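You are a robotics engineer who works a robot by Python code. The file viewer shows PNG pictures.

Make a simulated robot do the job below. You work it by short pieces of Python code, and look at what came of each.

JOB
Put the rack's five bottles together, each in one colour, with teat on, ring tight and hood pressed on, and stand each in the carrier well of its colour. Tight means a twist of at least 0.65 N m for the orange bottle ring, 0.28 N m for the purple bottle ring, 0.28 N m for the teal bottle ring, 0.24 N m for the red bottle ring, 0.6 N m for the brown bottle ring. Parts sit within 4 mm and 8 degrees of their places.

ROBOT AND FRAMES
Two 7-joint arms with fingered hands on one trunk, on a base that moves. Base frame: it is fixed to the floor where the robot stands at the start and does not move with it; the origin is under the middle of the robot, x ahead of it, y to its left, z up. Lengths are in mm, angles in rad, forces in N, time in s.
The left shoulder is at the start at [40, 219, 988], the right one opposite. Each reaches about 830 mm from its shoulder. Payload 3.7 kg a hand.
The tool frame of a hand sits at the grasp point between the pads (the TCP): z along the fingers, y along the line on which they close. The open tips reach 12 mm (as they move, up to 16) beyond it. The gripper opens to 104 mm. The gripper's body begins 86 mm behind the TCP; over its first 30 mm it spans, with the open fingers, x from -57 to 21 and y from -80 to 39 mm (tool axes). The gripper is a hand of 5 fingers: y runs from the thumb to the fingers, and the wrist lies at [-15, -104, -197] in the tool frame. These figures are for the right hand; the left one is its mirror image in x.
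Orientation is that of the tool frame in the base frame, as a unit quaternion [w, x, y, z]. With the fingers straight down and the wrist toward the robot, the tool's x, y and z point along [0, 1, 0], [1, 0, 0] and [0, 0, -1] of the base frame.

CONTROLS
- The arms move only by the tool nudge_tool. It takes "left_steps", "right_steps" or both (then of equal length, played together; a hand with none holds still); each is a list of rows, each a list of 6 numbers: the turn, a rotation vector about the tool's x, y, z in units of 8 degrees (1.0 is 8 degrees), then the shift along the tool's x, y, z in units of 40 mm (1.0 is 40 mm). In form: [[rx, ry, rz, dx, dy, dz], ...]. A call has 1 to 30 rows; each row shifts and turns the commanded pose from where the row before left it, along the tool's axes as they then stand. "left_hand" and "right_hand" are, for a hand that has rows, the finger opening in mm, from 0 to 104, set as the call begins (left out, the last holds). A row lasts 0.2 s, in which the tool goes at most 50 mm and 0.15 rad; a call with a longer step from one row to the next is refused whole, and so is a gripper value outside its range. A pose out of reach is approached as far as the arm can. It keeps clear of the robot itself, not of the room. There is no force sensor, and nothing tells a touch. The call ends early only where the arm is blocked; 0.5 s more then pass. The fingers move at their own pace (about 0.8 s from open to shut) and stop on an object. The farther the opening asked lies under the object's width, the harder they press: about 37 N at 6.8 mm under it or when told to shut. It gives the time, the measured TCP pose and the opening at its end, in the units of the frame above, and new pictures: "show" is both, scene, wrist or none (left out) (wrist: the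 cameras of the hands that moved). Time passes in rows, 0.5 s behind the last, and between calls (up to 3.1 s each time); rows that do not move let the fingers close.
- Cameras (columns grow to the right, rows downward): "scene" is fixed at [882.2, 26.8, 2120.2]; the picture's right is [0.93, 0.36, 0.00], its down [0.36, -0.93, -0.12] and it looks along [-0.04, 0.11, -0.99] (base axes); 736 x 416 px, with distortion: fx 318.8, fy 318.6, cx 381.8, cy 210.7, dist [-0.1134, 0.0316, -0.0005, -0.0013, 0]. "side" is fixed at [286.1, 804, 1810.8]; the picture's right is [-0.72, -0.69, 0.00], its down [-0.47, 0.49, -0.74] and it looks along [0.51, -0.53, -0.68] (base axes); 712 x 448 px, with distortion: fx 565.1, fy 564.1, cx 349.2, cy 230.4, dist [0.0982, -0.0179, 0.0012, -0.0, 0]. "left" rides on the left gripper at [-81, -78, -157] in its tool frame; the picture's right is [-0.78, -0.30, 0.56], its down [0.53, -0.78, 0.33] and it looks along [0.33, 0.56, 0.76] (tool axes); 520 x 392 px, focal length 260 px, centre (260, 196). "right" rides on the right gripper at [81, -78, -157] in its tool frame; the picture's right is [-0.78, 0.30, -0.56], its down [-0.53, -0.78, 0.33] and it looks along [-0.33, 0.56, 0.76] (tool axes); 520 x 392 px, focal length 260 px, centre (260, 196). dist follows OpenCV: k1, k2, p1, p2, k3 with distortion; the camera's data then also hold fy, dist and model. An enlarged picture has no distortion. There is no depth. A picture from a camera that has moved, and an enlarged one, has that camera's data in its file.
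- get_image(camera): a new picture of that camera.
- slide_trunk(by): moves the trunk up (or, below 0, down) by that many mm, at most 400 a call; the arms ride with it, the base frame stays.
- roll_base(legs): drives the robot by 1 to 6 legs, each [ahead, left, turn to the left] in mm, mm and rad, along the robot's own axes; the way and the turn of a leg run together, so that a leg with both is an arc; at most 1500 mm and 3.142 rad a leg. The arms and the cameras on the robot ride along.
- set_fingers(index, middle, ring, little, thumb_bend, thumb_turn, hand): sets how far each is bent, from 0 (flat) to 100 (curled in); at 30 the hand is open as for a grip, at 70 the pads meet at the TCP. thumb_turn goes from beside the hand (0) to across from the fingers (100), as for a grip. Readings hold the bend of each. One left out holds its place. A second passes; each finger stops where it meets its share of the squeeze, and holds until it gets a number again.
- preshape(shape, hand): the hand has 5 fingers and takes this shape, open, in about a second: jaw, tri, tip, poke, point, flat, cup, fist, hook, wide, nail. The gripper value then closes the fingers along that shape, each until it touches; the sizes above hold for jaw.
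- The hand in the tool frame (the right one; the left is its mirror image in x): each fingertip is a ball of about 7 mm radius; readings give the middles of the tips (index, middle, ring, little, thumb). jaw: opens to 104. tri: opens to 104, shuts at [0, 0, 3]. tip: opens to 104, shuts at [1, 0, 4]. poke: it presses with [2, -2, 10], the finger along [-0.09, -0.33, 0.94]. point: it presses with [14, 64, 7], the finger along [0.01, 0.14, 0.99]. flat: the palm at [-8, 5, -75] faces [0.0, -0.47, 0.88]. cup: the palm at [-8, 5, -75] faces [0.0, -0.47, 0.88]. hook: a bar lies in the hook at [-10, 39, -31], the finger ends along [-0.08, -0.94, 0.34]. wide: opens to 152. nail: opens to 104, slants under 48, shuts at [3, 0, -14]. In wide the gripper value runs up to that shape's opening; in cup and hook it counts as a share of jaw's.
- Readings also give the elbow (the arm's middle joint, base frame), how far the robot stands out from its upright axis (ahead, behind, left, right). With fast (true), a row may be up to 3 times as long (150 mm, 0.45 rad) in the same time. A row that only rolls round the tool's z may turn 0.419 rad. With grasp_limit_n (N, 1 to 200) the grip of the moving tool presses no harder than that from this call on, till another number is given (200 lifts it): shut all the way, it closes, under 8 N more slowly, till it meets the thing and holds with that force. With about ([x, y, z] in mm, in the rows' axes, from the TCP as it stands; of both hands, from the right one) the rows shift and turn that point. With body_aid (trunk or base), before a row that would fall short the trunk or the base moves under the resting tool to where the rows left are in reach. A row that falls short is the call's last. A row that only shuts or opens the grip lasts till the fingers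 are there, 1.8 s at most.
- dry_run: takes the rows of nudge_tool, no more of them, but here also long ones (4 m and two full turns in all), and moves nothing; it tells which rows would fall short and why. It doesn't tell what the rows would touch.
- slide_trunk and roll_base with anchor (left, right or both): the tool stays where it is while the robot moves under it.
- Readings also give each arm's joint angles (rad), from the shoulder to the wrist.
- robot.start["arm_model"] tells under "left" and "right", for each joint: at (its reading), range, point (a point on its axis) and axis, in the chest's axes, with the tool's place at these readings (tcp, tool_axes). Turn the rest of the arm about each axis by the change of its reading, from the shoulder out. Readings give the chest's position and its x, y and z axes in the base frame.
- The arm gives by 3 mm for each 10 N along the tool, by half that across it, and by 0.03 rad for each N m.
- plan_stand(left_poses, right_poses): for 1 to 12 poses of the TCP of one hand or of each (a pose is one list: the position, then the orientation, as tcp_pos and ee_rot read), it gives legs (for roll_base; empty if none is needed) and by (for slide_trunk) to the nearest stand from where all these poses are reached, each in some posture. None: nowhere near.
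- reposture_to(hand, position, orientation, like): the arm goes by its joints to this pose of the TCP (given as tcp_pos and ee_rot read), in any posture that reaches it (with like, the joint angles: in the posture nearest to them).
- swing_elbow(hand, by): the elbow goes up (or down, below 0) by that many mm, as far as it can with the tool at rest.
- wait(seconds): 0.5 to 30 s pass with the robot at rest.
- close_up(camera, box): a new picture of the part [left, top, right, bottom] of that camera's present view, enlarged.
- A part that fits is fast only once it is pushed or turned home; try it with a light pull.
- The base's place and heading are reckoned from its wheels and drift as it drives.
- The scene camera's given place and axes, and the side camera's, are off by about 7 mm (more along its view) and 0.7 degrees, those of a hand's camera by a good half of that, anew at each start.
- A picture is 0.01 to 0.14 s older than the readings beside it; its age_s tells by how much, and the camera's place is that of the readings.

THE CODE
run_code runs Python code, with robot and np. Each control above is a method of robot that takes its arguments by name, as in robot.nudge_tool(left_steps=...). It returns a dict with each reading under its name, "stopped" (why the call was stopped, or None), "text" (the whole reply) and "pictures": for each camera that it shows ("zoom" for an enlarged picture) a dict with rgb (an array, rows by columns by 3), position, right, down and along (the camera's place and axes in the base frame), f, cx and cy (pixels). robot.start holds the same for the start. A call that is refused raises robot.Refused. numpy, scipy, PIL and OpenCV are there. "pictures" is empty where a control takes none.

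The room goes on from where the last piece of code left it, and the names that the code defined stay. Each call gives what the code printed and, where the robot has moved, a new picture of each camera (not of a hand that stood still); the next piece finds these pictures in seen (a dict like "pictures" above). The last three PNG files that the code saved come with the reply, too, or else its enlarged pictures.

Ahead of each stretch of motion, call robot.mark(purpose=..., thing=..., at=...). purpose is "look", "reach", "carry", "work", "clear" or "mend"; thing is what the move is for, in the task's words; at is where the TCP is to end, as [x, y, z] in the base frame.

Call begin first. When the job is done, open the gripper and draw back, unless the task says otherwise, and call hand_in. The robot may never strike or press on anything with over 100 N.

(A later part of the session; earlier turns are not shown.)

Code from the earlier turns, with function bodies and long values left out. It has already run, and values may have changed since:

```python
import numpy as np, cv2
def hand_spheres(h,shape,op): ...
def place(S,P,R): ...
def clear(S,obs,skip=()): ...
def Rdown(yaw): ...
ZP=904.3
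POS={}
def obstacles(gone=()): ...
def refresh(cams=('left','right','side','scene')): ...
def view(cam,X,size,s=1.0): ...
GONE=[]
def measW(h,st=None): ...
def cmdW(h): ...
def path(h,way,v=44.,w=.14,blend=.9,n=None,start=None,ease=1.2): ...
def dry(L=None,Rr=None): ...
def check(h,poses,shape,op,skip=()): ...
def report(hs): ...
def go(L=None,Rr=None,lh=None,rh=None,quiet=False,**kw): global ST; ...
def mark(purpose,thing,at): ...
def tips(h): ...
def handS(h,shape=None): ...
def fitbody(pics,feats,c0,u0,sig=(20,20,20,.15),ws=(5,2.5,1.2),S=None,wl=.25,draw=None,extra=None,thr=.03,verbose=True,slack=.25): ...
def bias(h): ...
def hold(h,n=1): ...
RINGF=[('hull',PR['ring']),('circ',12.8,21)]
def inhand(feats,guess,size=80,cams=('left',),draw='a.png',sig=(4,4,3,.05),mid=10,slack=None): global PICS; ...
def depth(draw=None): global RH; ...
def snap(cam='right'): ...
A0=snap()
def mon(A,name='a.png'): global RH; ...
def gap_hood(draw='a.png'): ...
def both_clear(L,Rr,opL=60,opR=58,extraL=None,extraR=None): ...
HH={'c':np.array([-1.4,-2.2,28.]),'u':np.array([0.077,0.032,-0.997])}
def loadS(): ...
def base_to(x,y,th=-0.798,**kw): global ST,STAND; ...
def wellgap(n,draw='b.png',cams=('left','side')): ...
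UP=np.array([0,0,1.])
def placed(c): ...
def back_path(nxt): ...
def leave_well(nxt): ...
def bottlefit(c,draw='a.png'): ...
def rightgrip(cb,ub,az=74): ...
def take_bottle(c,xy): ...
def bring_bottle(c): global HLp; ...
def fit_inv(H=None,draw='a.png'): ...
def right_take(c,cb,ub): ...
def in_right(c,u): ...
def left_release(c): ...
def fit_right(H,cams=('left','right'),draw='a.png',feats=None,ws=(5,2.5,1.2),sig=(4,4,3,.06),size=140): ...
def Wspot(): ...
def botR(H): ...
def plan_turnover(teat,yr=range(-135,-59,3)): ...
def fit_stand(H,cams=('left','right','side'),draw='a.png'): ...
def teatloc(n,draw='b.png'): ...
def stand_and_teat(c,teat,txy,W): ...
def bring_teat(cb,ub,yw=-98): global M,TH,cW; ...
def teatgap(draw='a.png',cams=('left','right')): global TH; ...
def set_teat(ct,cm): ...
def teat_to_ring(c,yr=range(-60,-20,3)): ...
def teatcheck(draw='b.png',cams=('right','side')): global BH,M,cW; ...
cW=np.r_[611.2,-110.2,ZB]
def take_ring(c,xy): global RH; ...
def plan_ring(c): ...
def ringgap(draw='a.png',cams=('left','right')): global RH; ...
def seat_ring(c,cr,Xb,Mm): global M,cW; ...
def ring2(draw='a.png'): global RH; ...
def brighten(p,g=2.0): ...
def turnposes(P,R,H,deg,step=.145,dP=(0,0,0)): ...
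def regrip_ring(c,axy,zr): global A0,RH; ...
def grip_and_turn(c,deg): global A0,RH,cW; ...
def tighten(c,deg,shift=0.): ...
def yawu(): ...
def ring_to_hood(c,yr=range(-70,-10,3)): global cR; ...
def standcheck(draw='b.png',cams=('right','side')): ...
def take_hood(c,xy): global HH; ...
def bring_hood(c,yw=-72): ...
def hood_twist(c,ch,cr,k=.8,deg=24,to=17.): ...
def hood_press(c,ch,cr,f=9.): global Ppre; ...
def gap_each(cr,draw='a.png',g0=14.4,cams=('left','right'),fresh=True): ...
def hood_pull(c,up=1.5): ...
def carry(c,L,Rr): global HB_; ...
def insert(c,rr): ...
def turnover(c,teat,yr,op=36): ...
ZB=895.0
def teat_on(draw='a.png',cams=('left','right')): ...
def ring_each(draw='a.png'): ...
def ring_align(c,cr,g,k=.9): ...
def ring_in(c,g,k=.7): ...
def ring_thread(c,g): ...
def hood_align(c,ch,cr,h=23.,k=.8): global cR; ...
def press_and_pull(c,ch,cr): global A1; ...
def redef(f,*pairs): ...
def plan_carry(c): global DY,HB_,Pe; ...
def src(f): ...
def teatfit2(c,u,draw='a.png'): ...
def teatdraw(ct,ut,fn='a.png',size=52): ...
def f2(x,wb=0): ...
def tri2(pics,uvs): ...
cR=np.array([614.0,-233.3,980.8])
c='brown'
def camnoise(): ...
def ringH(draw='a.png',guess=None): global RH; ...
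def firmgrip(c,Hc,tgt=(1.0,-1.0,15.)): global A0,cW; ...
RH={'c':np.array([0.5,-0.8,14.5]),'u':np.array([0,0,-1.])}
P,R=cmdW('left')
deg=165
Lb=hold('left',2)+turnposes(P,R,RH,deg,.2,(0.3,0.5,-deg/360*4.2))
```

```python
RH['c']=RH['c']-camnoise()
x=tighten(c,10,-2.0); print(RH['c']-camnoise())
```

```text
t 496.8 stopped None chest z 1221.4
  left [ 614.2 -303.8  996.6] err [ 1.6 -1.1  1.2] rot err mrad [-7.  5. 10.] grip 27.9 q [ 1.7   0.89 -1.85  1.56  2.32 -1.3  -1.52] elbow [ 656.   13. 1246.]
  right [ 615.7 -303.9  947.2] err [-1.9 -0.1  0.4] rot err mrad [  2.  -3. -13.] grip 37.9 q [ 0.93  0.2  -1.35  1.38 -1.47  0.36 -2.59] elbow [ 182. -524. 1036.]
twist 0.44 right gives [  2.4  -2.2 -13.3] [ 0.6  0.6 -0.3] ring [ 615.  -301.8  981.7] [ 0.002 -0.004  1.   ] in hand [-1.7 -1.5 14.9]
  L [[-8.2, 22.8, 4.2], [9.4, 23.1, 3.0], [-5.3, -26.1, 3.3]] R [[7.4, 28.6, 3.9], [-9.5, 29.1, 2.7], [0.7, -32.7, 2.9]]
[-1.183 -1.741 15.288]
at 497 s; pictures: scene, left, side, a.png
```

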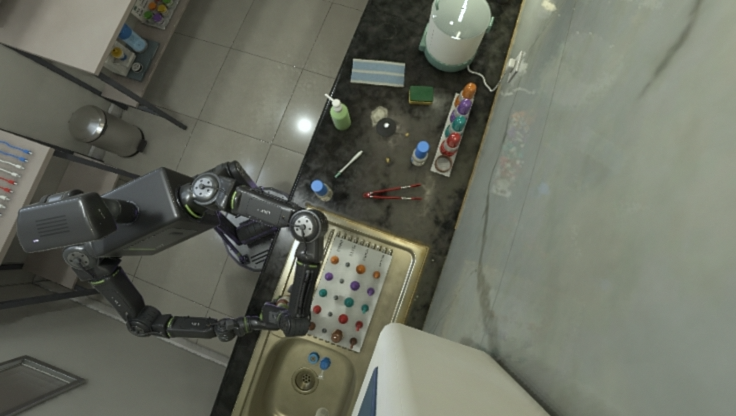

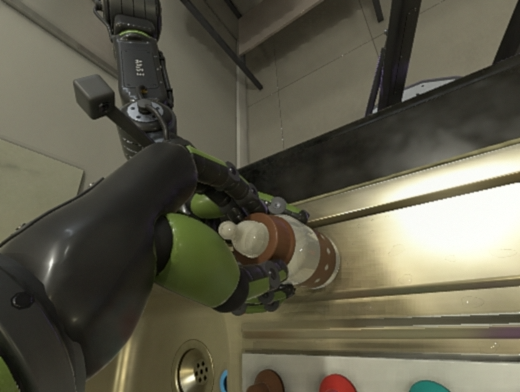

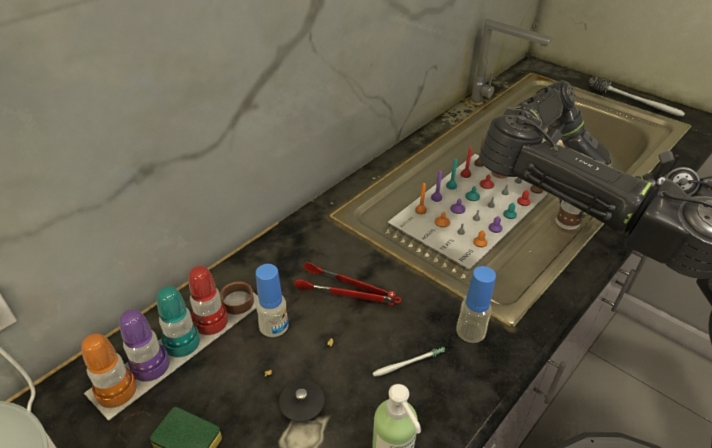

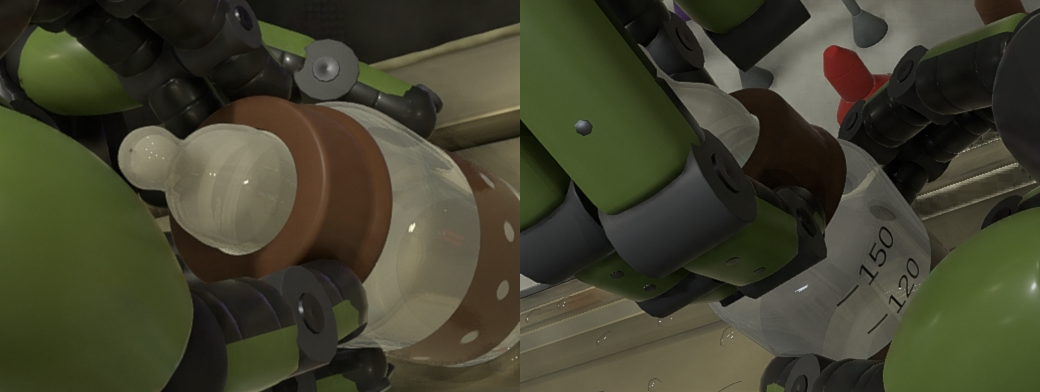

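```python
RH['c']=RH['c']-camnoise()
x=tighten(c,12,-1.2); print(RH['c']-camnoise())
```

```text
t 497.7 stopped None chest z 1221.4
  left [ 613.3 -304.9  997.1] err [ 1.4 -3.6  1.7] rot err mrad [-10.   6.  28.] grip 28.2 q [ 1.68  0.83 -1.82  1.49  2.32 -1.43 -1.67] elbow [ 660.  -10. 1242.]
  right [ 617.4 -303.2  946.1] err [-0.2  0.6 -0.7] rot err mrad [  3.  -2. -19.] grip 37.5 q [ 0.94  0.21 -1.36  1.39 -1.48  0.35 -2.57] elbow [ 184. -526. 1039.]
twist 0.67 right gives [  2.9  -2.1 -20.2] [ 0.7  0.3 -0.7] ring [ 614.8 -301.8  981.4] [-0.005 -0.009  1.   ] in hand [-3.  -2.1 15.6]
  L [[-7.2, 23.5, 4.6], [9.4, 23.1, 3.0], [-5.3, -26.1, 3.3]] R [[9.0, 26.9, 3.9], [-7.3, 27.9, 2.2], [0.7, -32.7, 2.9]]
[-1.187 -1.7   16.328]
at 498 s; pictures: scene, left, side, a.png
```

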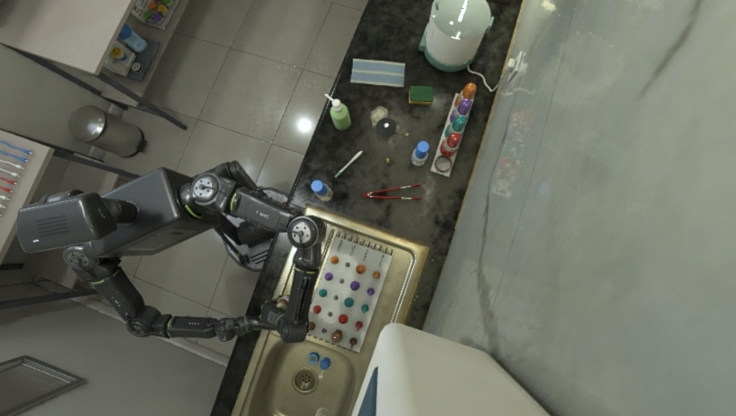

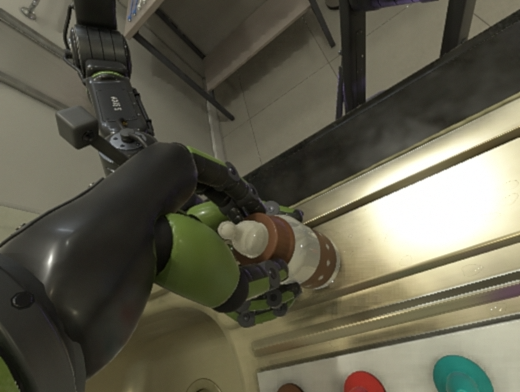

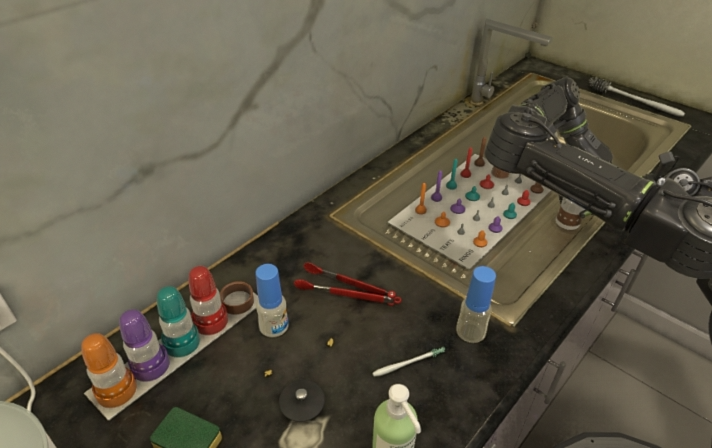

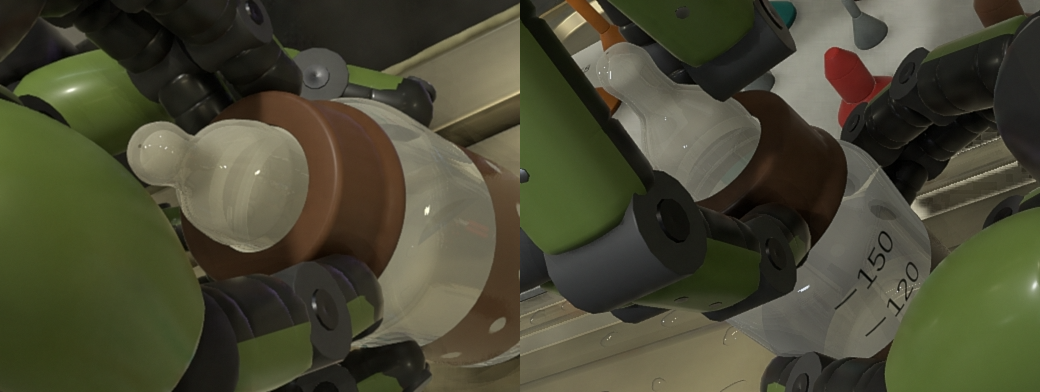

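```python
RH['c']=RH['c']-camnoise()
x=tighten(c,7,-0.5); print(RH['c']-camnoise())
```

```text
t 498.3 stopped None chest z 1218.3
  left [ 613.1 -304.4  997.4] err [ 1.5 -3.8  2. ] rot err mrad [-7.  7. 33.] grip 28.2 q [ 1.7   0.79 -1.85  1.46  2.34 -1.49 -1.77] elbow [ 657.  -18. 1245.]
  right [ 617.7 -303.1  946.1] err [ 0.1  0.7 -0.7] rot err mrad [  3.  -4. -22.] grip 37.3 q [ 0.95  0.21 -1.36  1.4  -1.5   0.34 -2.54] elbow [ 182. -531. 1039.]
twist 0.75 right gives [  2.8  -2.1 -22.6] [ 0.9  0.3 -0.7] ring [ 615.5 -301.9  981.5] [-0.01  -0.016  1.   ] in hand [-2.5 -2.7 15.9]
  L [[-7.2, 23.5, 4.6], [9.9, 22.9, 2.0], [-6.8, -25.7, 2.8]] R [[9.0, 26.9, 3.9], [-8.0, 29.4, 1.6], [1.6, -34.3, 3.1]]
[-0.438 -1.182 16.84 ]
at 498 s; pictures: scene, left, side, a.png
```

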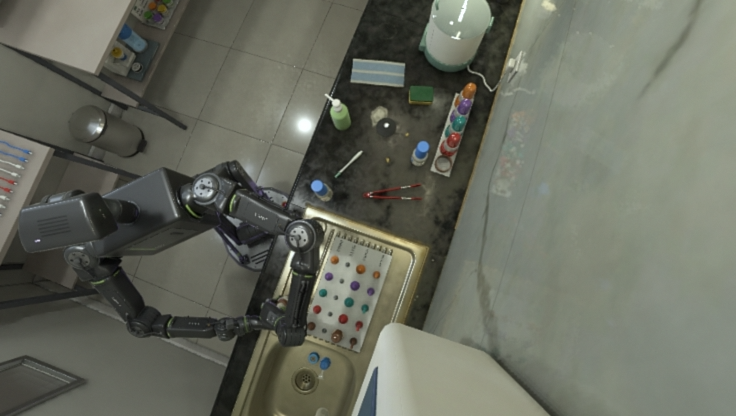

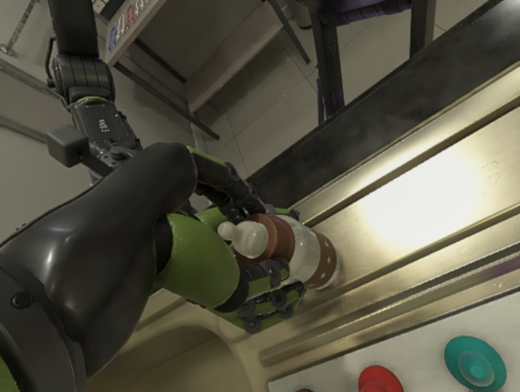

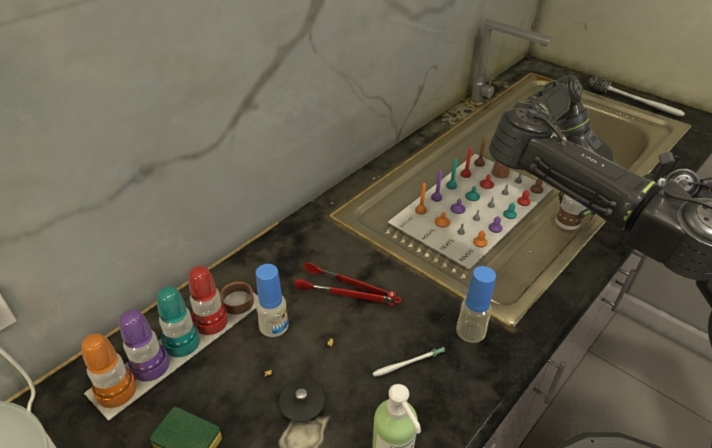

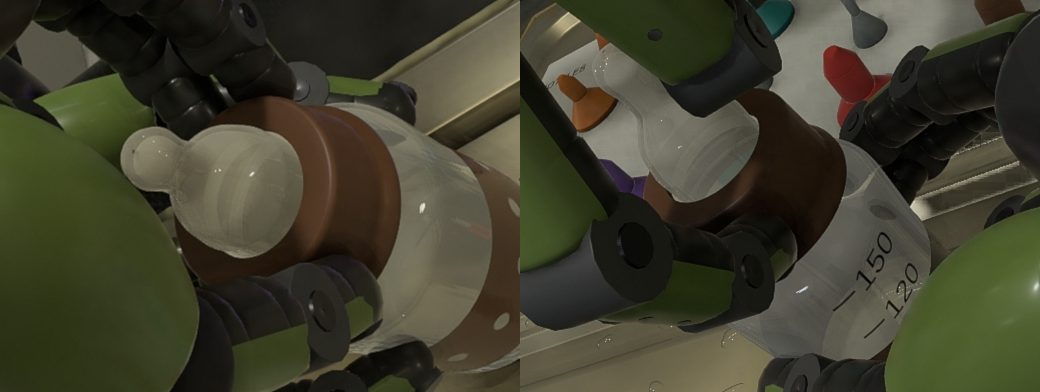

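```python
o=obstacles(GONE+['hood_brown','hpeg_brown']); S=hand_spheres('left','tri',55)
print([(y,clear(place(S,np.r_[POS['hood_brown'],ZP+27],Rdown(y)),o)[:2]) for y in range(-140,0,7)]); print(yawu())
```

```text
[(-140, (11.8, 'tpeg_brown')), (-133, (16.3, 'tpeg_brown')), (-126, (20.6, 'tpeg_brown')), (-119, (16.5, 'hpeg_red')), (-112, (11.3, 'hpeg_red')), (-105, (6.8, 'hpeg_red')), (-98, (3.3, 'hpeg_red')), (-91, (1.4, 'hpeg_red')), (-84, (1.6, 'hpeg_red')), (-77, (3.9, 'hpeg_red')), (-70, (4.3, 'bpeg_brown')), (-63, (1.0, 'bpeg_brown')), (-56, (0.5, 'bpeg_brown')), (-49, (2.4, 'bpeg_brown')), (-42, (6.5, 'bpeg_brown')), (-35, (8.8, 'bpeg_brown')), (-28, (9.0, 'bpeg_brown')), (-21, (2.3, 'bpeg_brown')), (-14, (-3.6, 'bpeg_brown')), (-7, (-6.4, 'bpeg_brown'))]
-179.99999999999997
at 498 s; pictures: none, as the robot has not moved
```

```python
for y in (-126,-120):
    P,R=cmdW('left'); y0=yawu()+10; P=np.r_[P[:2],1054.]; R=Rdown(y0); T=np.r_[POS['hood_brown'],990.]
    way=[(np.r_[(P+(T-P)*t)[:2],z],Rdown(y0+(y-y0)*s)) for t,z,s in ((.3,1062,.3),(.62,1060,.6),(.95,1035,.92))]+[(T,Rdown(y),20),(np.r_[T[:2],ZP+27],Rdown(y),15)]
    L=path('left',[(P,R)]+way,v=30,w=.143,blend=1.8)
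    print([(round(p[0][2]),)+clear(place(S,*p),o)[:1] for p in L]); check('left',L,'tri',55,skip=['hood_brown','hpeg_brown']); both_clear(L,None,55,45); dry(L)
```

```text
[(1003, 2.9), (1026, 9.1), (1048, 16.1), (1057, 10.0), (1060, 14.8), (1061, 36.2), (1061, 64.0), (1057, 91.3), (1049, 97.7), (1040, 76.6), (1026, 56.9), (1008, 44.1), (990, 36.8), (975, 31.7), (960, 28.6), (946, 23.3), (934, 20.8), (930, 20.6)]
left 18 rows; clear (2.9, 'work', 0) over top 14 arm 133.4 ik err 0.250 margin 0.03 q [ 1.55  0.53 -2.19  0.45  2.84 -1.33 -1.75] elbow [ 645. -108. 1199.]
between hands min 22 at 0 [22, 39, 58, 62, 61, 68, 78, 91, 106, 125, 137, 136]
dry: left hand would fall short: row 11, 12, 14, 17 (row 11: joint 4 at its end (1 is at the shoulder); short by 13.0 mm and 0.035 rad; no clear posture reaches the last pose from here; it does with the base 100.0 mm ahead and 0.0 to the left; it does with the tool turned by [0.087, -0.524, 0.0] rad about the base axes; with body_aid the robot looks for a place from which the rows are in reach)
[(1003, 2.9), (1026, 9.1), (1048, 16.1), (1057, 10.0), (1060, 15.1), (1061, 37.0), (1061, 65.2), (1057, 93.4), (1049, 97.6), (1040, 78.3), (1026, 59.7), (1008, 47.5), (990, 38.2), (975, 33.2), (960, 25.5), (946, 21.7), (934, 17.9), (930, 17.3)]
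left 18 rows; clear (2.9, 'work', 0) over top 14 arm 133.4 ik err 0.035 margin 0.10 q [ 1.47  0.5  -1.92  0.33  2.59 -1.35 -1.65] elbow [ 641. -117. 1183.]
between hands min 22 at 0 [22, 39, 58, 61, 61, 69, 78, 91, 108, 127, 139, 138]
dry: left hand would fall short: row 13, 15, 17 (row 13: the arm is stretched; short by 9.0 mm and 0.017 rad; no clear posture reaches the last pose from here; it does with the base 100.0 mm ahead and 0.0 to the left; it does with the tool turned by [0.14, -0.506, 0.0] rad about the base axes; with body_aid the robot looks for a place from which the rows are in reach)
at 498 s; pictures: scene, side
```

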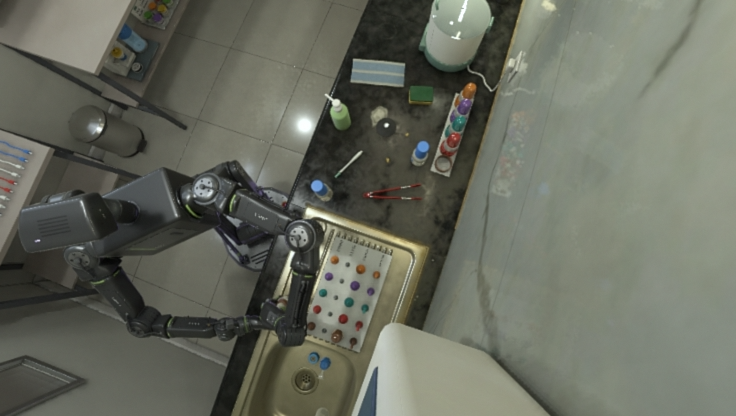

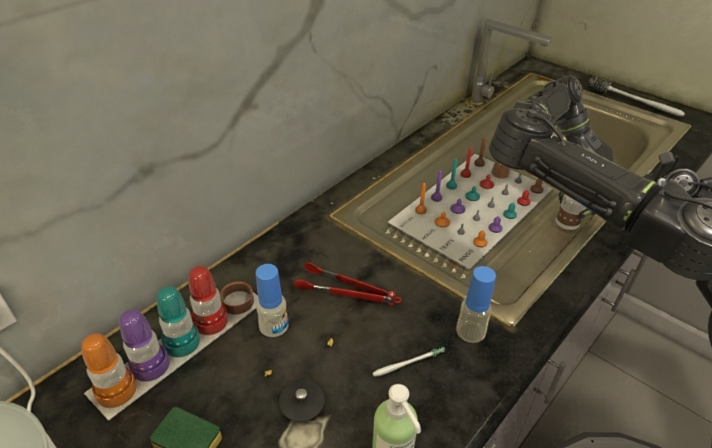

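```python
hxy=ring_to_hood(c,[-31]); print(cR)
refresh(['right']); S_=np.vstack([handS('left'),handS('right')])
pr=view('right',np.array([616,-303,995.]),95,1.4); c1,u1=fitbody([pr],RINGF[:1],np.array([616,-303.,982.]),UP,sig=(3,3,.7,.02),S=S_,ws=(4,2,1.2),draw='b.png')
```

```text
hood_brown yaw -31 clear 9.5
left 20 rows; clear (10.5, 'work', 2) over top 74 arm 143.0 ik err 0.000 margin 0.17 q [ 1.98  0.71 -2.4   1.4   1.36 -0.7   1.12] elbow [ 649.  -36. 1309.]
between hands min 56 at 0 [56, 59, 57, 56, 59, 64, 68, 74, 83, 95, 108, 120]
dry: every row is in reach
t 505.5 stopped None chest z 1221.3
  left [ 836.7 -349.2  991.4] err [3.1 0.1 1.4] rot err mrad [3. 2. 0.] grip 54.6 q [ 1.87  0.79 -2.17  1.4   1.27 -0.83  1.05] elbow [ 654.  -14. 1278.]
[[9.2, 29.1, 4.5], [-7.9, 29.7, 4.3], [1.2, -32.0, 3.4]]
Hbrown [ 832.3 -350.7  927.1] vs map [-1.3 -1.5] good 0.96
[ 615.524 -301.941  981.48 ]
fit [ 615.4 -306.5  981.4] axis [0.002, -0.014, 1.0] sd [0.4 0.4 0.3] [0.7 0.7] feat(pic,j,n,good,bias) [(0, 0, 100, 84, -0.02)]
at 505 s; pictures: scene, right, left, side, a.png, b.png
```

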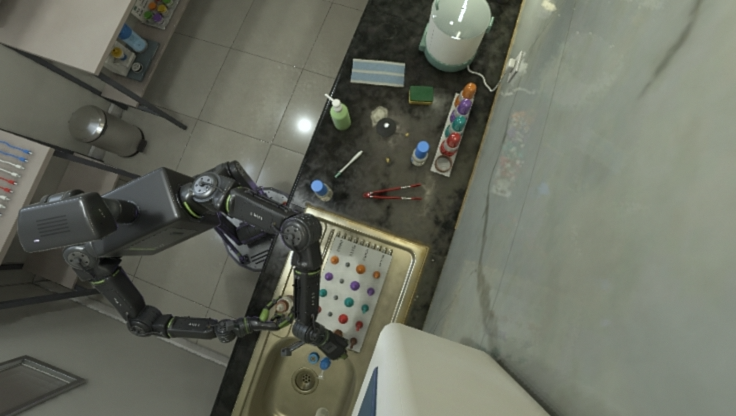

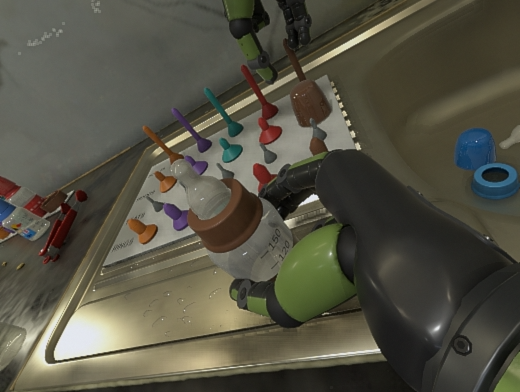

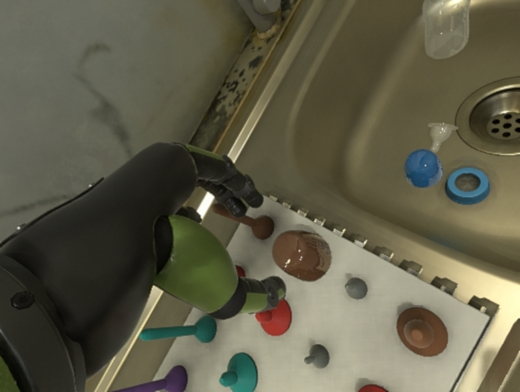

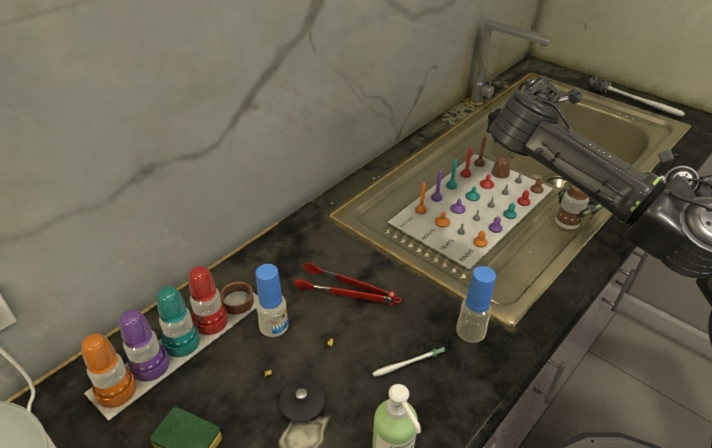

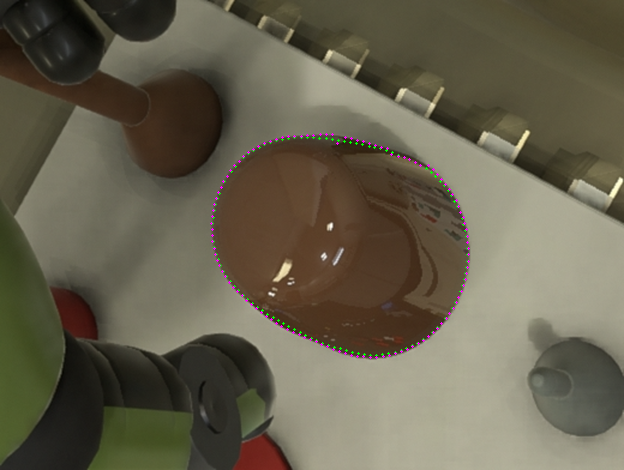

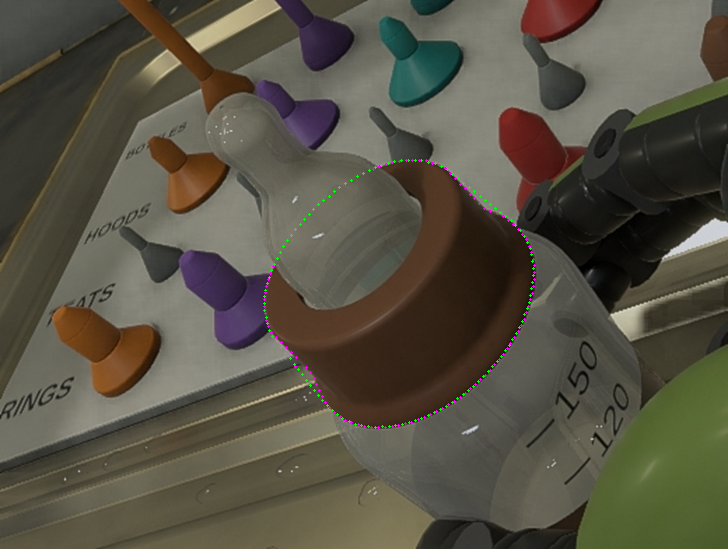

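```python
refresh(['left']); P,R=measW('left'); h=R.T@(np.r_[hxy,927.]-P)-camnoise(); mv=R@(h-[0.3,-0.7,0]); Pc=cmdW('left')[0]; G=(Pc+mv)[:2]
print(h.round(1),G.round(1),(hxy-bias('left')[:2]*.6).round(1))
hxy2=(G+(hxy-bias('left')[:2]*.6))/2+bias('left')[:2]*.6
cR=np.array([616.0,-304.5,981.5])
take_hood(c,hxy2); print(camnoise(),HH['c']-camnoise())
```

```text
[-2.4 -0.6 64.1] [ 832.2 -351.4] [ 830.4 -350.8]
left 6 rows; clear (11.4, 'bpeg_brown', 5) over top 13 arm 99.3 ik err 0.001 margin 0.37 q [ 1.75  0.76 -2.2   1.37  1.15 -0.73  1.18] elbow [ 660.  -34. 1252.]
t 507.1 stopped None chest z 1223.8
  left [ 831.5 -351.4  931.1] err [ 0.2 -0.3  1.5] rot err mrad [ 3.  2. -4.] grip 54.6 q [ 1.7   0.78 -2.11  1.37  1.12 -0.77  1.14] elbow [ 659.  -21. 1246.]
508.6 36.3 [[-8.9, 23.7, 3.5], [8.3, 25.7, 3.9], [-0.4, -26.2, 2.8]]
fit [ 832.  -350.5  903.4] axis [-0.005, -0.009, 1.0] sd [0.4 0.3 0.5] [0.5 1. ] feat(pic,j,n,good,bias) [(0, 0, 99, 86, -0.02)]
in hand [ 0.7  0.1 27.8] [-0.008 -0.003 -1.   ]
[-1.008  0.915  1.006] [ 1.715 -0.8   26.791]
at 509 s; pictures: scene, left, side, a.png
```

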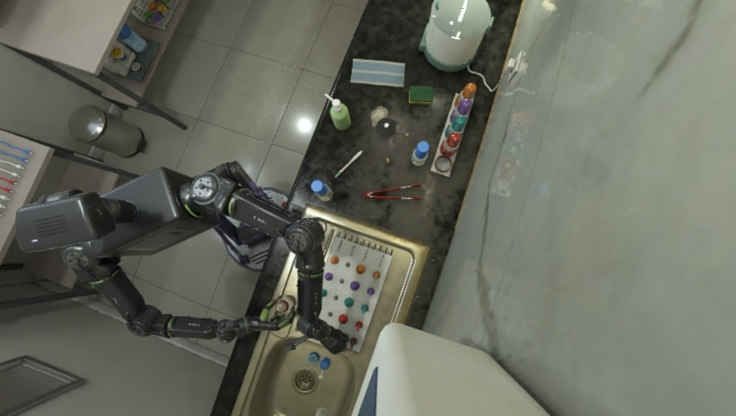

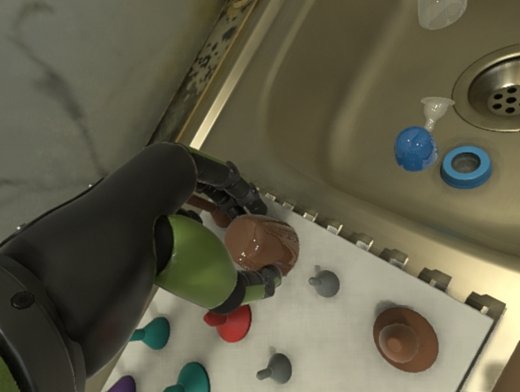

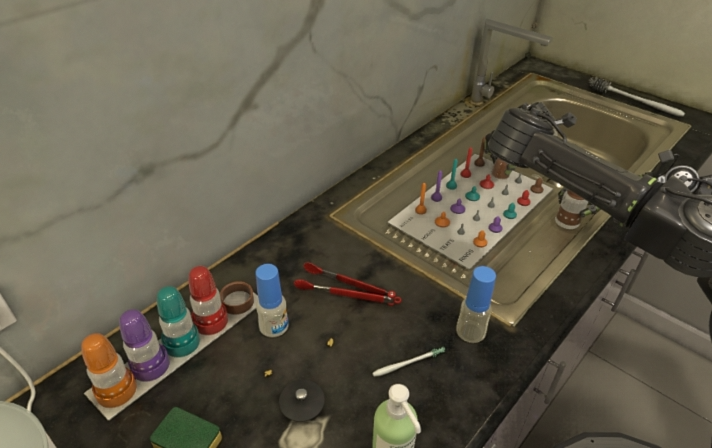

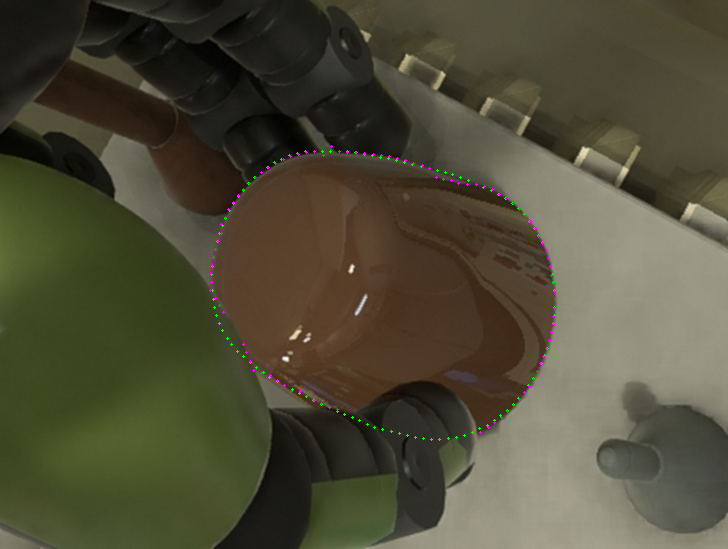

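```python
HH['c']=np.array([1.7,-0.3,28.]); HH0=dict(HH)
bring_hood(c); ch,uh,cr=gap_hood(); gp=gap_each(cr,'c.png',g0=(ch-cr)[2])
```

```text
left 11 rows; clear (4.7, 'work', 10) over top 105 arm 144.9 ik err 0.000 margin 0.34 q [ 2.03  1.12 -2.07  2.18  1.28 -0.86  0.71] elbow [ 641.   85. 1283.]
between hands min 41 at 14 [109, 119, 126, 120, 109, 100, 92, 88, 79, 75, 73, 65]
hood clear [-4, 6, 6, 25, 51, 77, 81, 49, 20, 14, 12, 4, 2, 2, 2]
dry: every row is in reach
t 512.1 stopped None chest z 1223.0
  left [ 615.9 -304.5 1038.1] err [1.1 0.9 1.6] rot err mrad [ 8.  2. -4.] grip 35.9 q [ 1.99  1.14 -2.01  2.18  1.3  -0.89  0.68] elbow [ 640.  100. 1279.]
fit [ 617.  -302.7 1008.8] axis [0.027, -0.014, 1.0] sd [0.5 0.6 0.5] [0.5 0.5] feat(pic,j,n,good,bias) [(0, 0, 88, 52, 0.12), (1, 0, 103, 69, 0.02)]
fit [ 615.2 -304.3  980. ] axis [0.005, -0.001, 1.0] sd [0.5 0.5 0.7] [0.5 0.5] feat(pic,j,n,good,bias) [(0, 0, 64, 62, 0.04), (1, 0, 66, 59, -0.01)]
hood - ring [ 1.8  1.6 28.8] in hand [ 1.9 -1.  29.3]
left gap if coaxial 31.19 sideways -1.64
right gap if coaxial 29.33 sideways 0.27
joint [ 1.86  0.88 28.07]
at 512 s; pictures: scene, left, side, a.png, b.png, c.png
```

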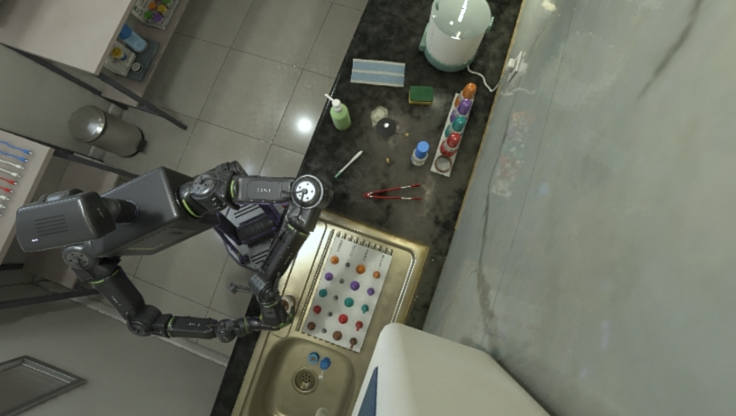

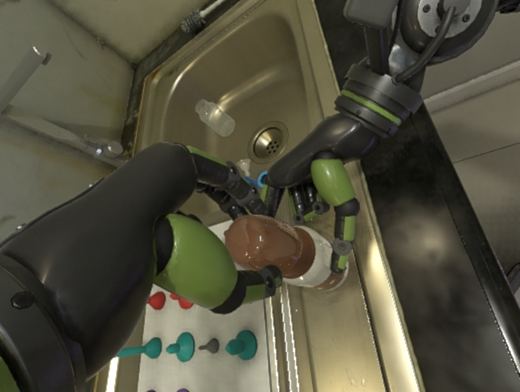

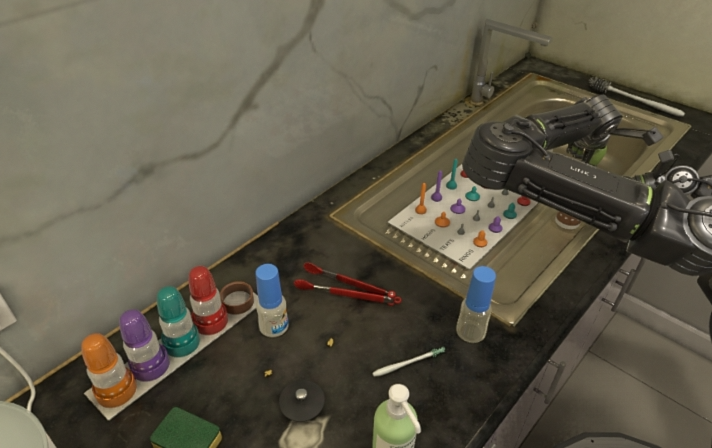

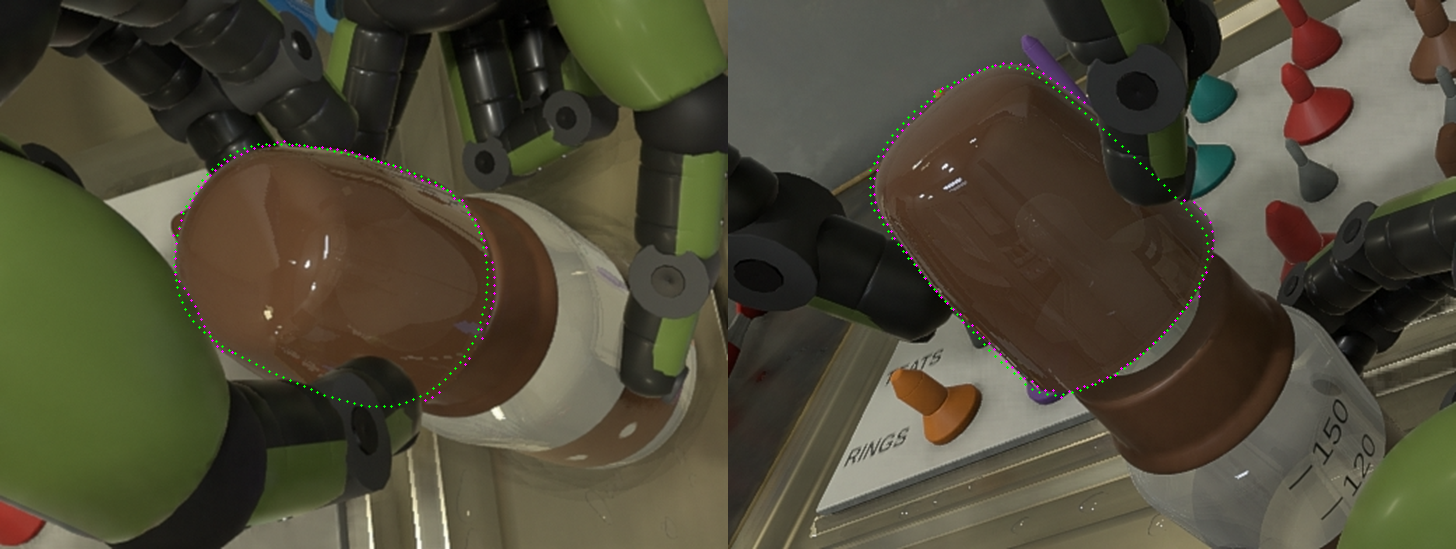

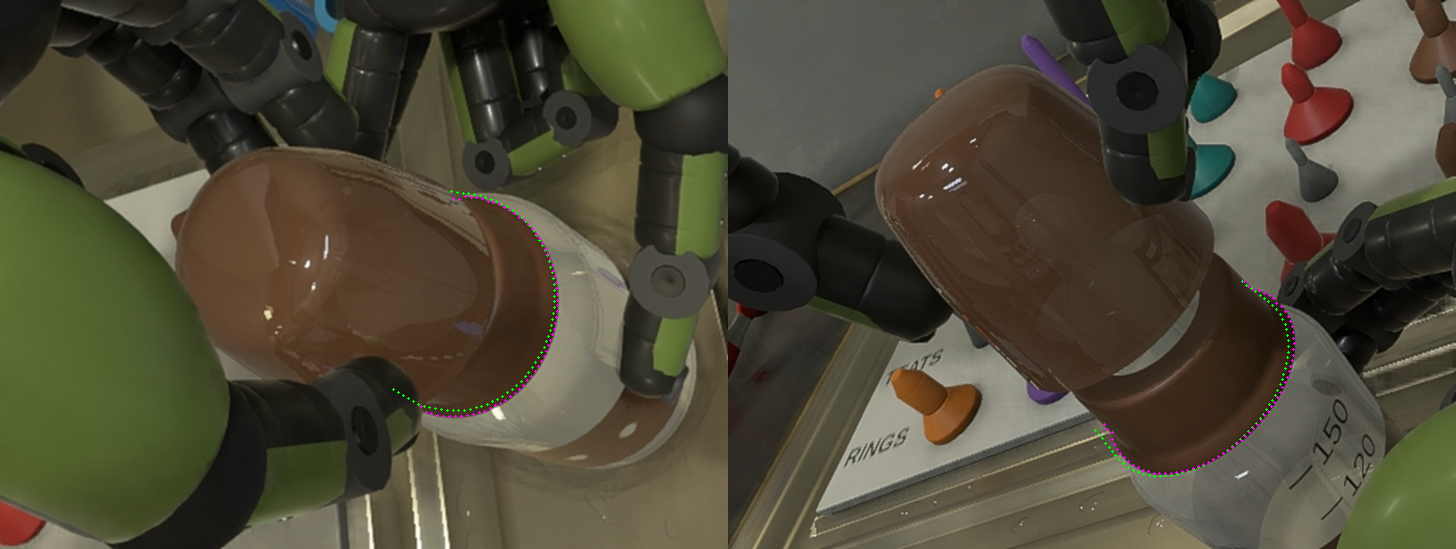

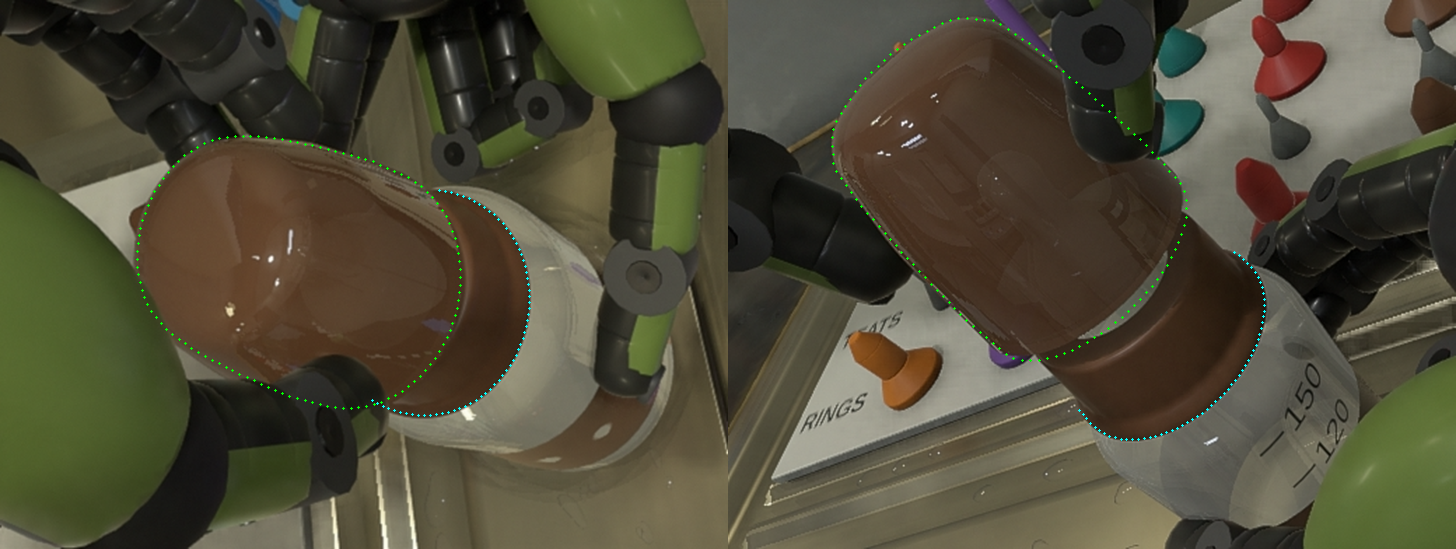

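```python
ch=ch.copy(); ch0=ch.copy()
dd=(gp+(ch-cr))/2; cr_=ch-dd
ch,uh,cr=hood_align(c,ch,cr_,h=23.3,k=.85); gp=gap_each(cr,'c.png',g0=23.3)
```

```text
t 513.0 stopped None chest z 1222.9
  left [ 615.2 -304.9 1032.3] err [2.7 1.1 0.9] rot err mrad [ 2.  6. -6.] grip 35.9 q [ 1.96  1.15 -2.01  2.2   1.24 -0.86  0.71] elbow [ 639.  100. 1274.]
fit [ 615.5 -305.2 1003. ] axis [0.013, 0.014, 1.0] sd [0.5 0.5 0.4] [0.5 0.5] feat(pic,j,n,good,bias) [(0, 0, 80, 57, 0.03), (1, 0, 103, 82, 0.11)]
fit [ 615.7 -304.7  979.8] axis [0.004, -0.002, 1.0] sd [0.5 0.5 0.7] [0.5 0.5] feat(pic,j,n,good,bias) [(0, 0, 57, 55, 0.03), (1, 0, 66, 60, 0.01)]
hood - ring [-0.2 -0.5 23.2] in hand [ 0.4 -0.1 29.3]
left gap if coaxial 23.11 sideways 0.20
right gap if coaxial 23.12 sideways 0.11
joint [-0.09 -0.17 23.22]
at 513 s; pictures: scene, left, side, a.png, b.png, c.png
```

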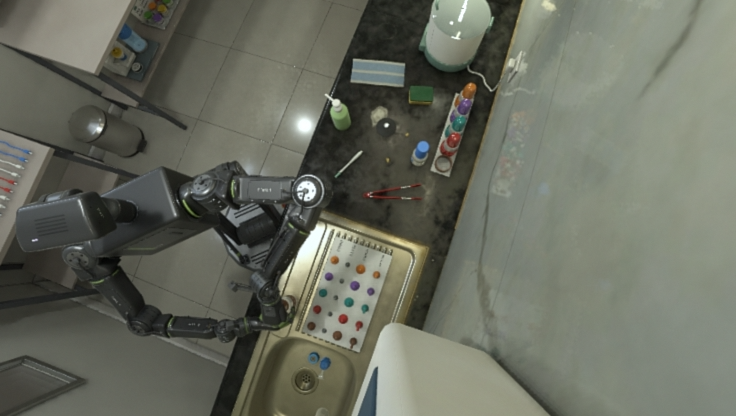

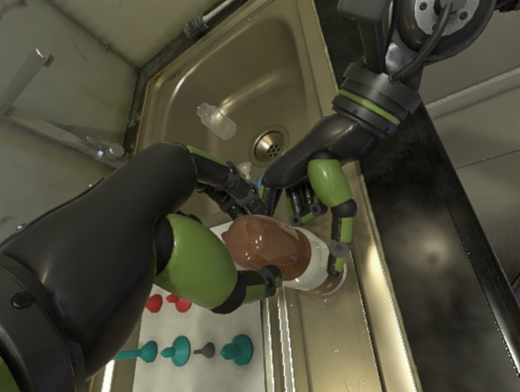

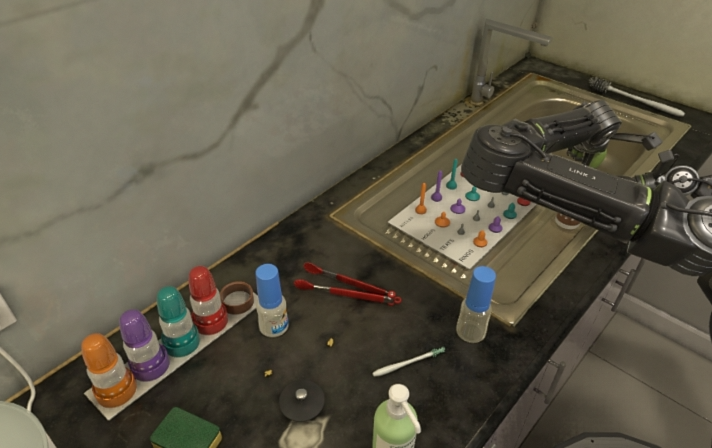

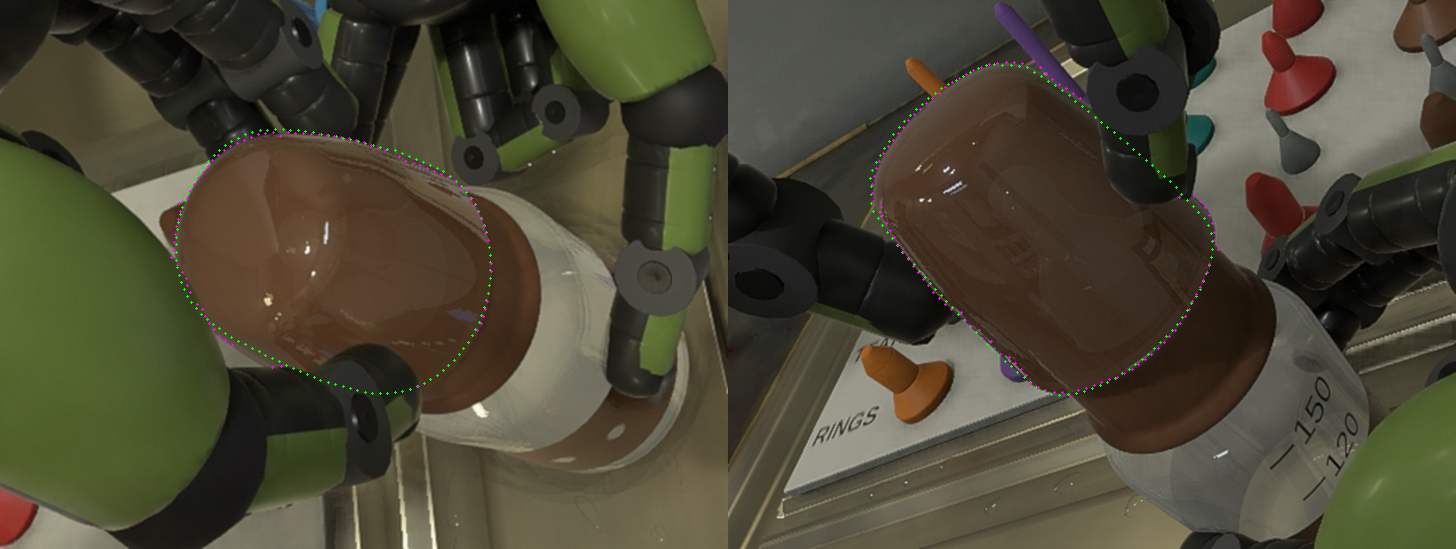

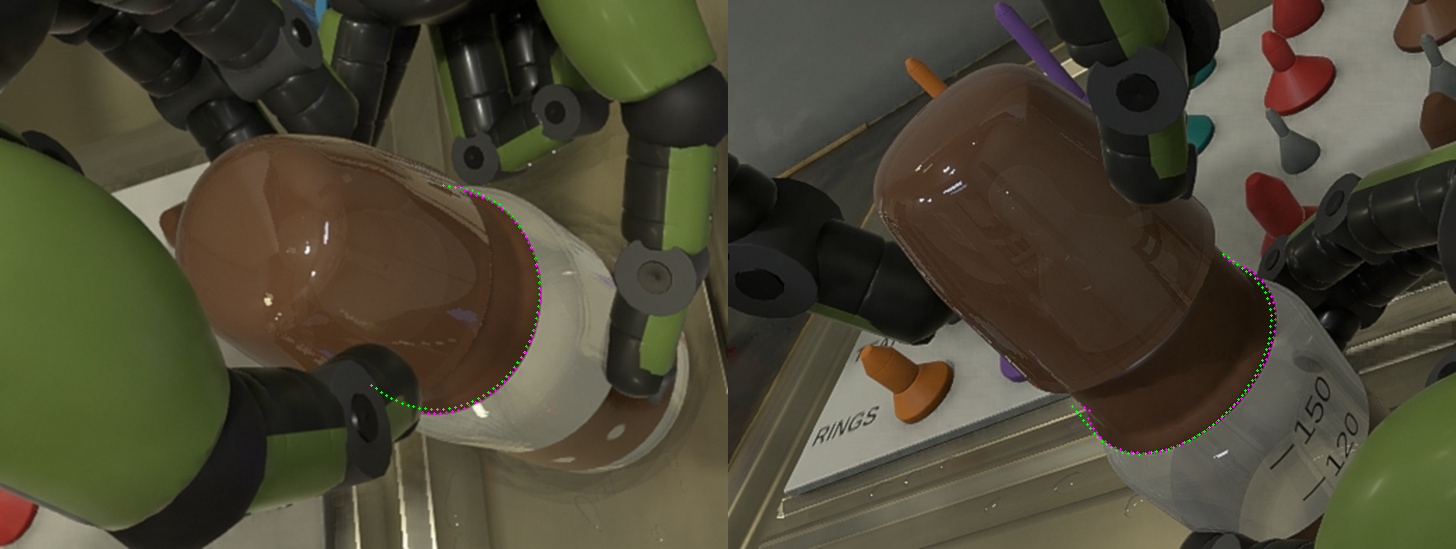

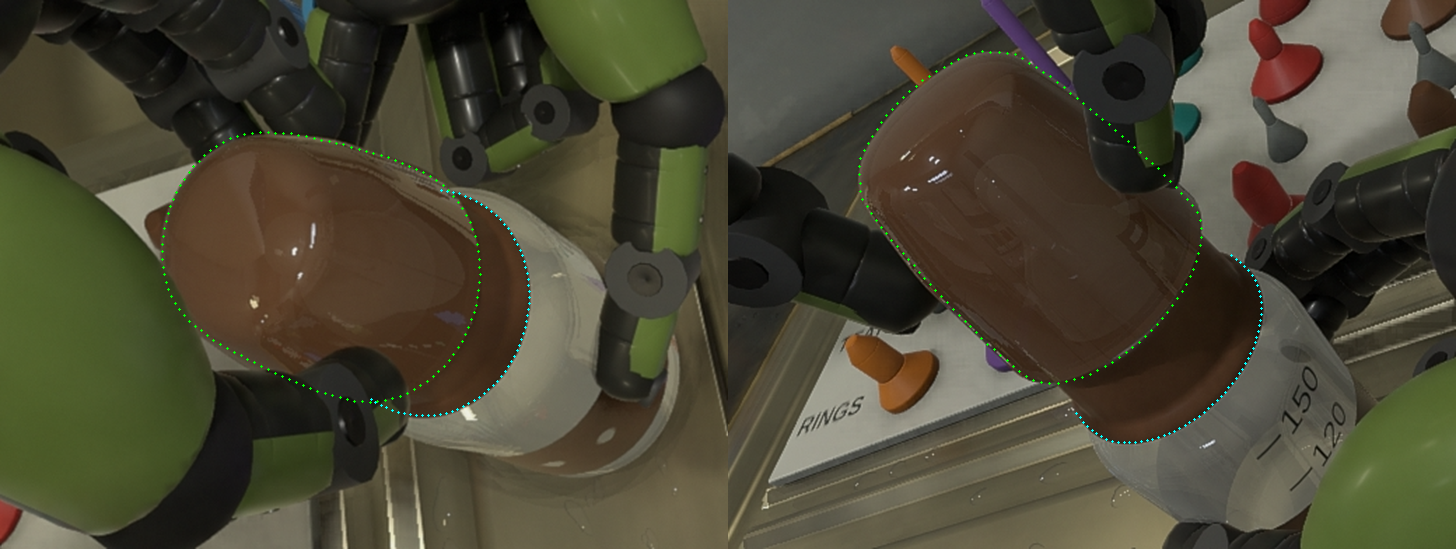

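```python
HH['c'][:2]=[1.6,-0.3]
ch,uh,cr=hood_twist(c,ch,cr,k=.8)
```

```text
t 515.6 stopped None chest z 1219.8
  left [ 613.3 -303.4 1025.6] err [0.9 1.8 0.4] rot err mrad [-1. -0. -0.] grip 36.2 q [ 1.95  1.16 -2.02  2.06  1.69 -0.75 -0.05] elbow [ 638.  105. 1268.]
  right [ 615.8 -304.3  946.7] err [-1.8 -0.5 -0.1] rot err mrad [-1.  3. -1.] grip 40.2 q [ 0.93  0.2  -1.33  1.37 -1.44  0.39 -2.63] elbow [ 184. -526. 1037.]
fit [ 615.1 -305.1  997. ] axis [-0.009, 0.042, 0.999] sd [0.5 0.6 0.5] [0.5 0.4] feat(pic,j,n,good,bias) [(0, 0, 79, 57, 0.07), (1, 0, 90, 79, 0.04)]
fit [ 615.8 -304.3  979.8] axis [0.006, -0.002, 1.0] sd [0.5 0.5 0.7] [0.5 0.5] feat(pic,j,n,good,bias) [(0, 0, 51, 49, 0.03), (1, 0, 66, 63, 0.03)]
hood - ring [-0.7 -0.8 17.3] in hand [ 2.1  0.9 28.6]
at 516 s; pictures: scene, left, side, a.png, b.png
```

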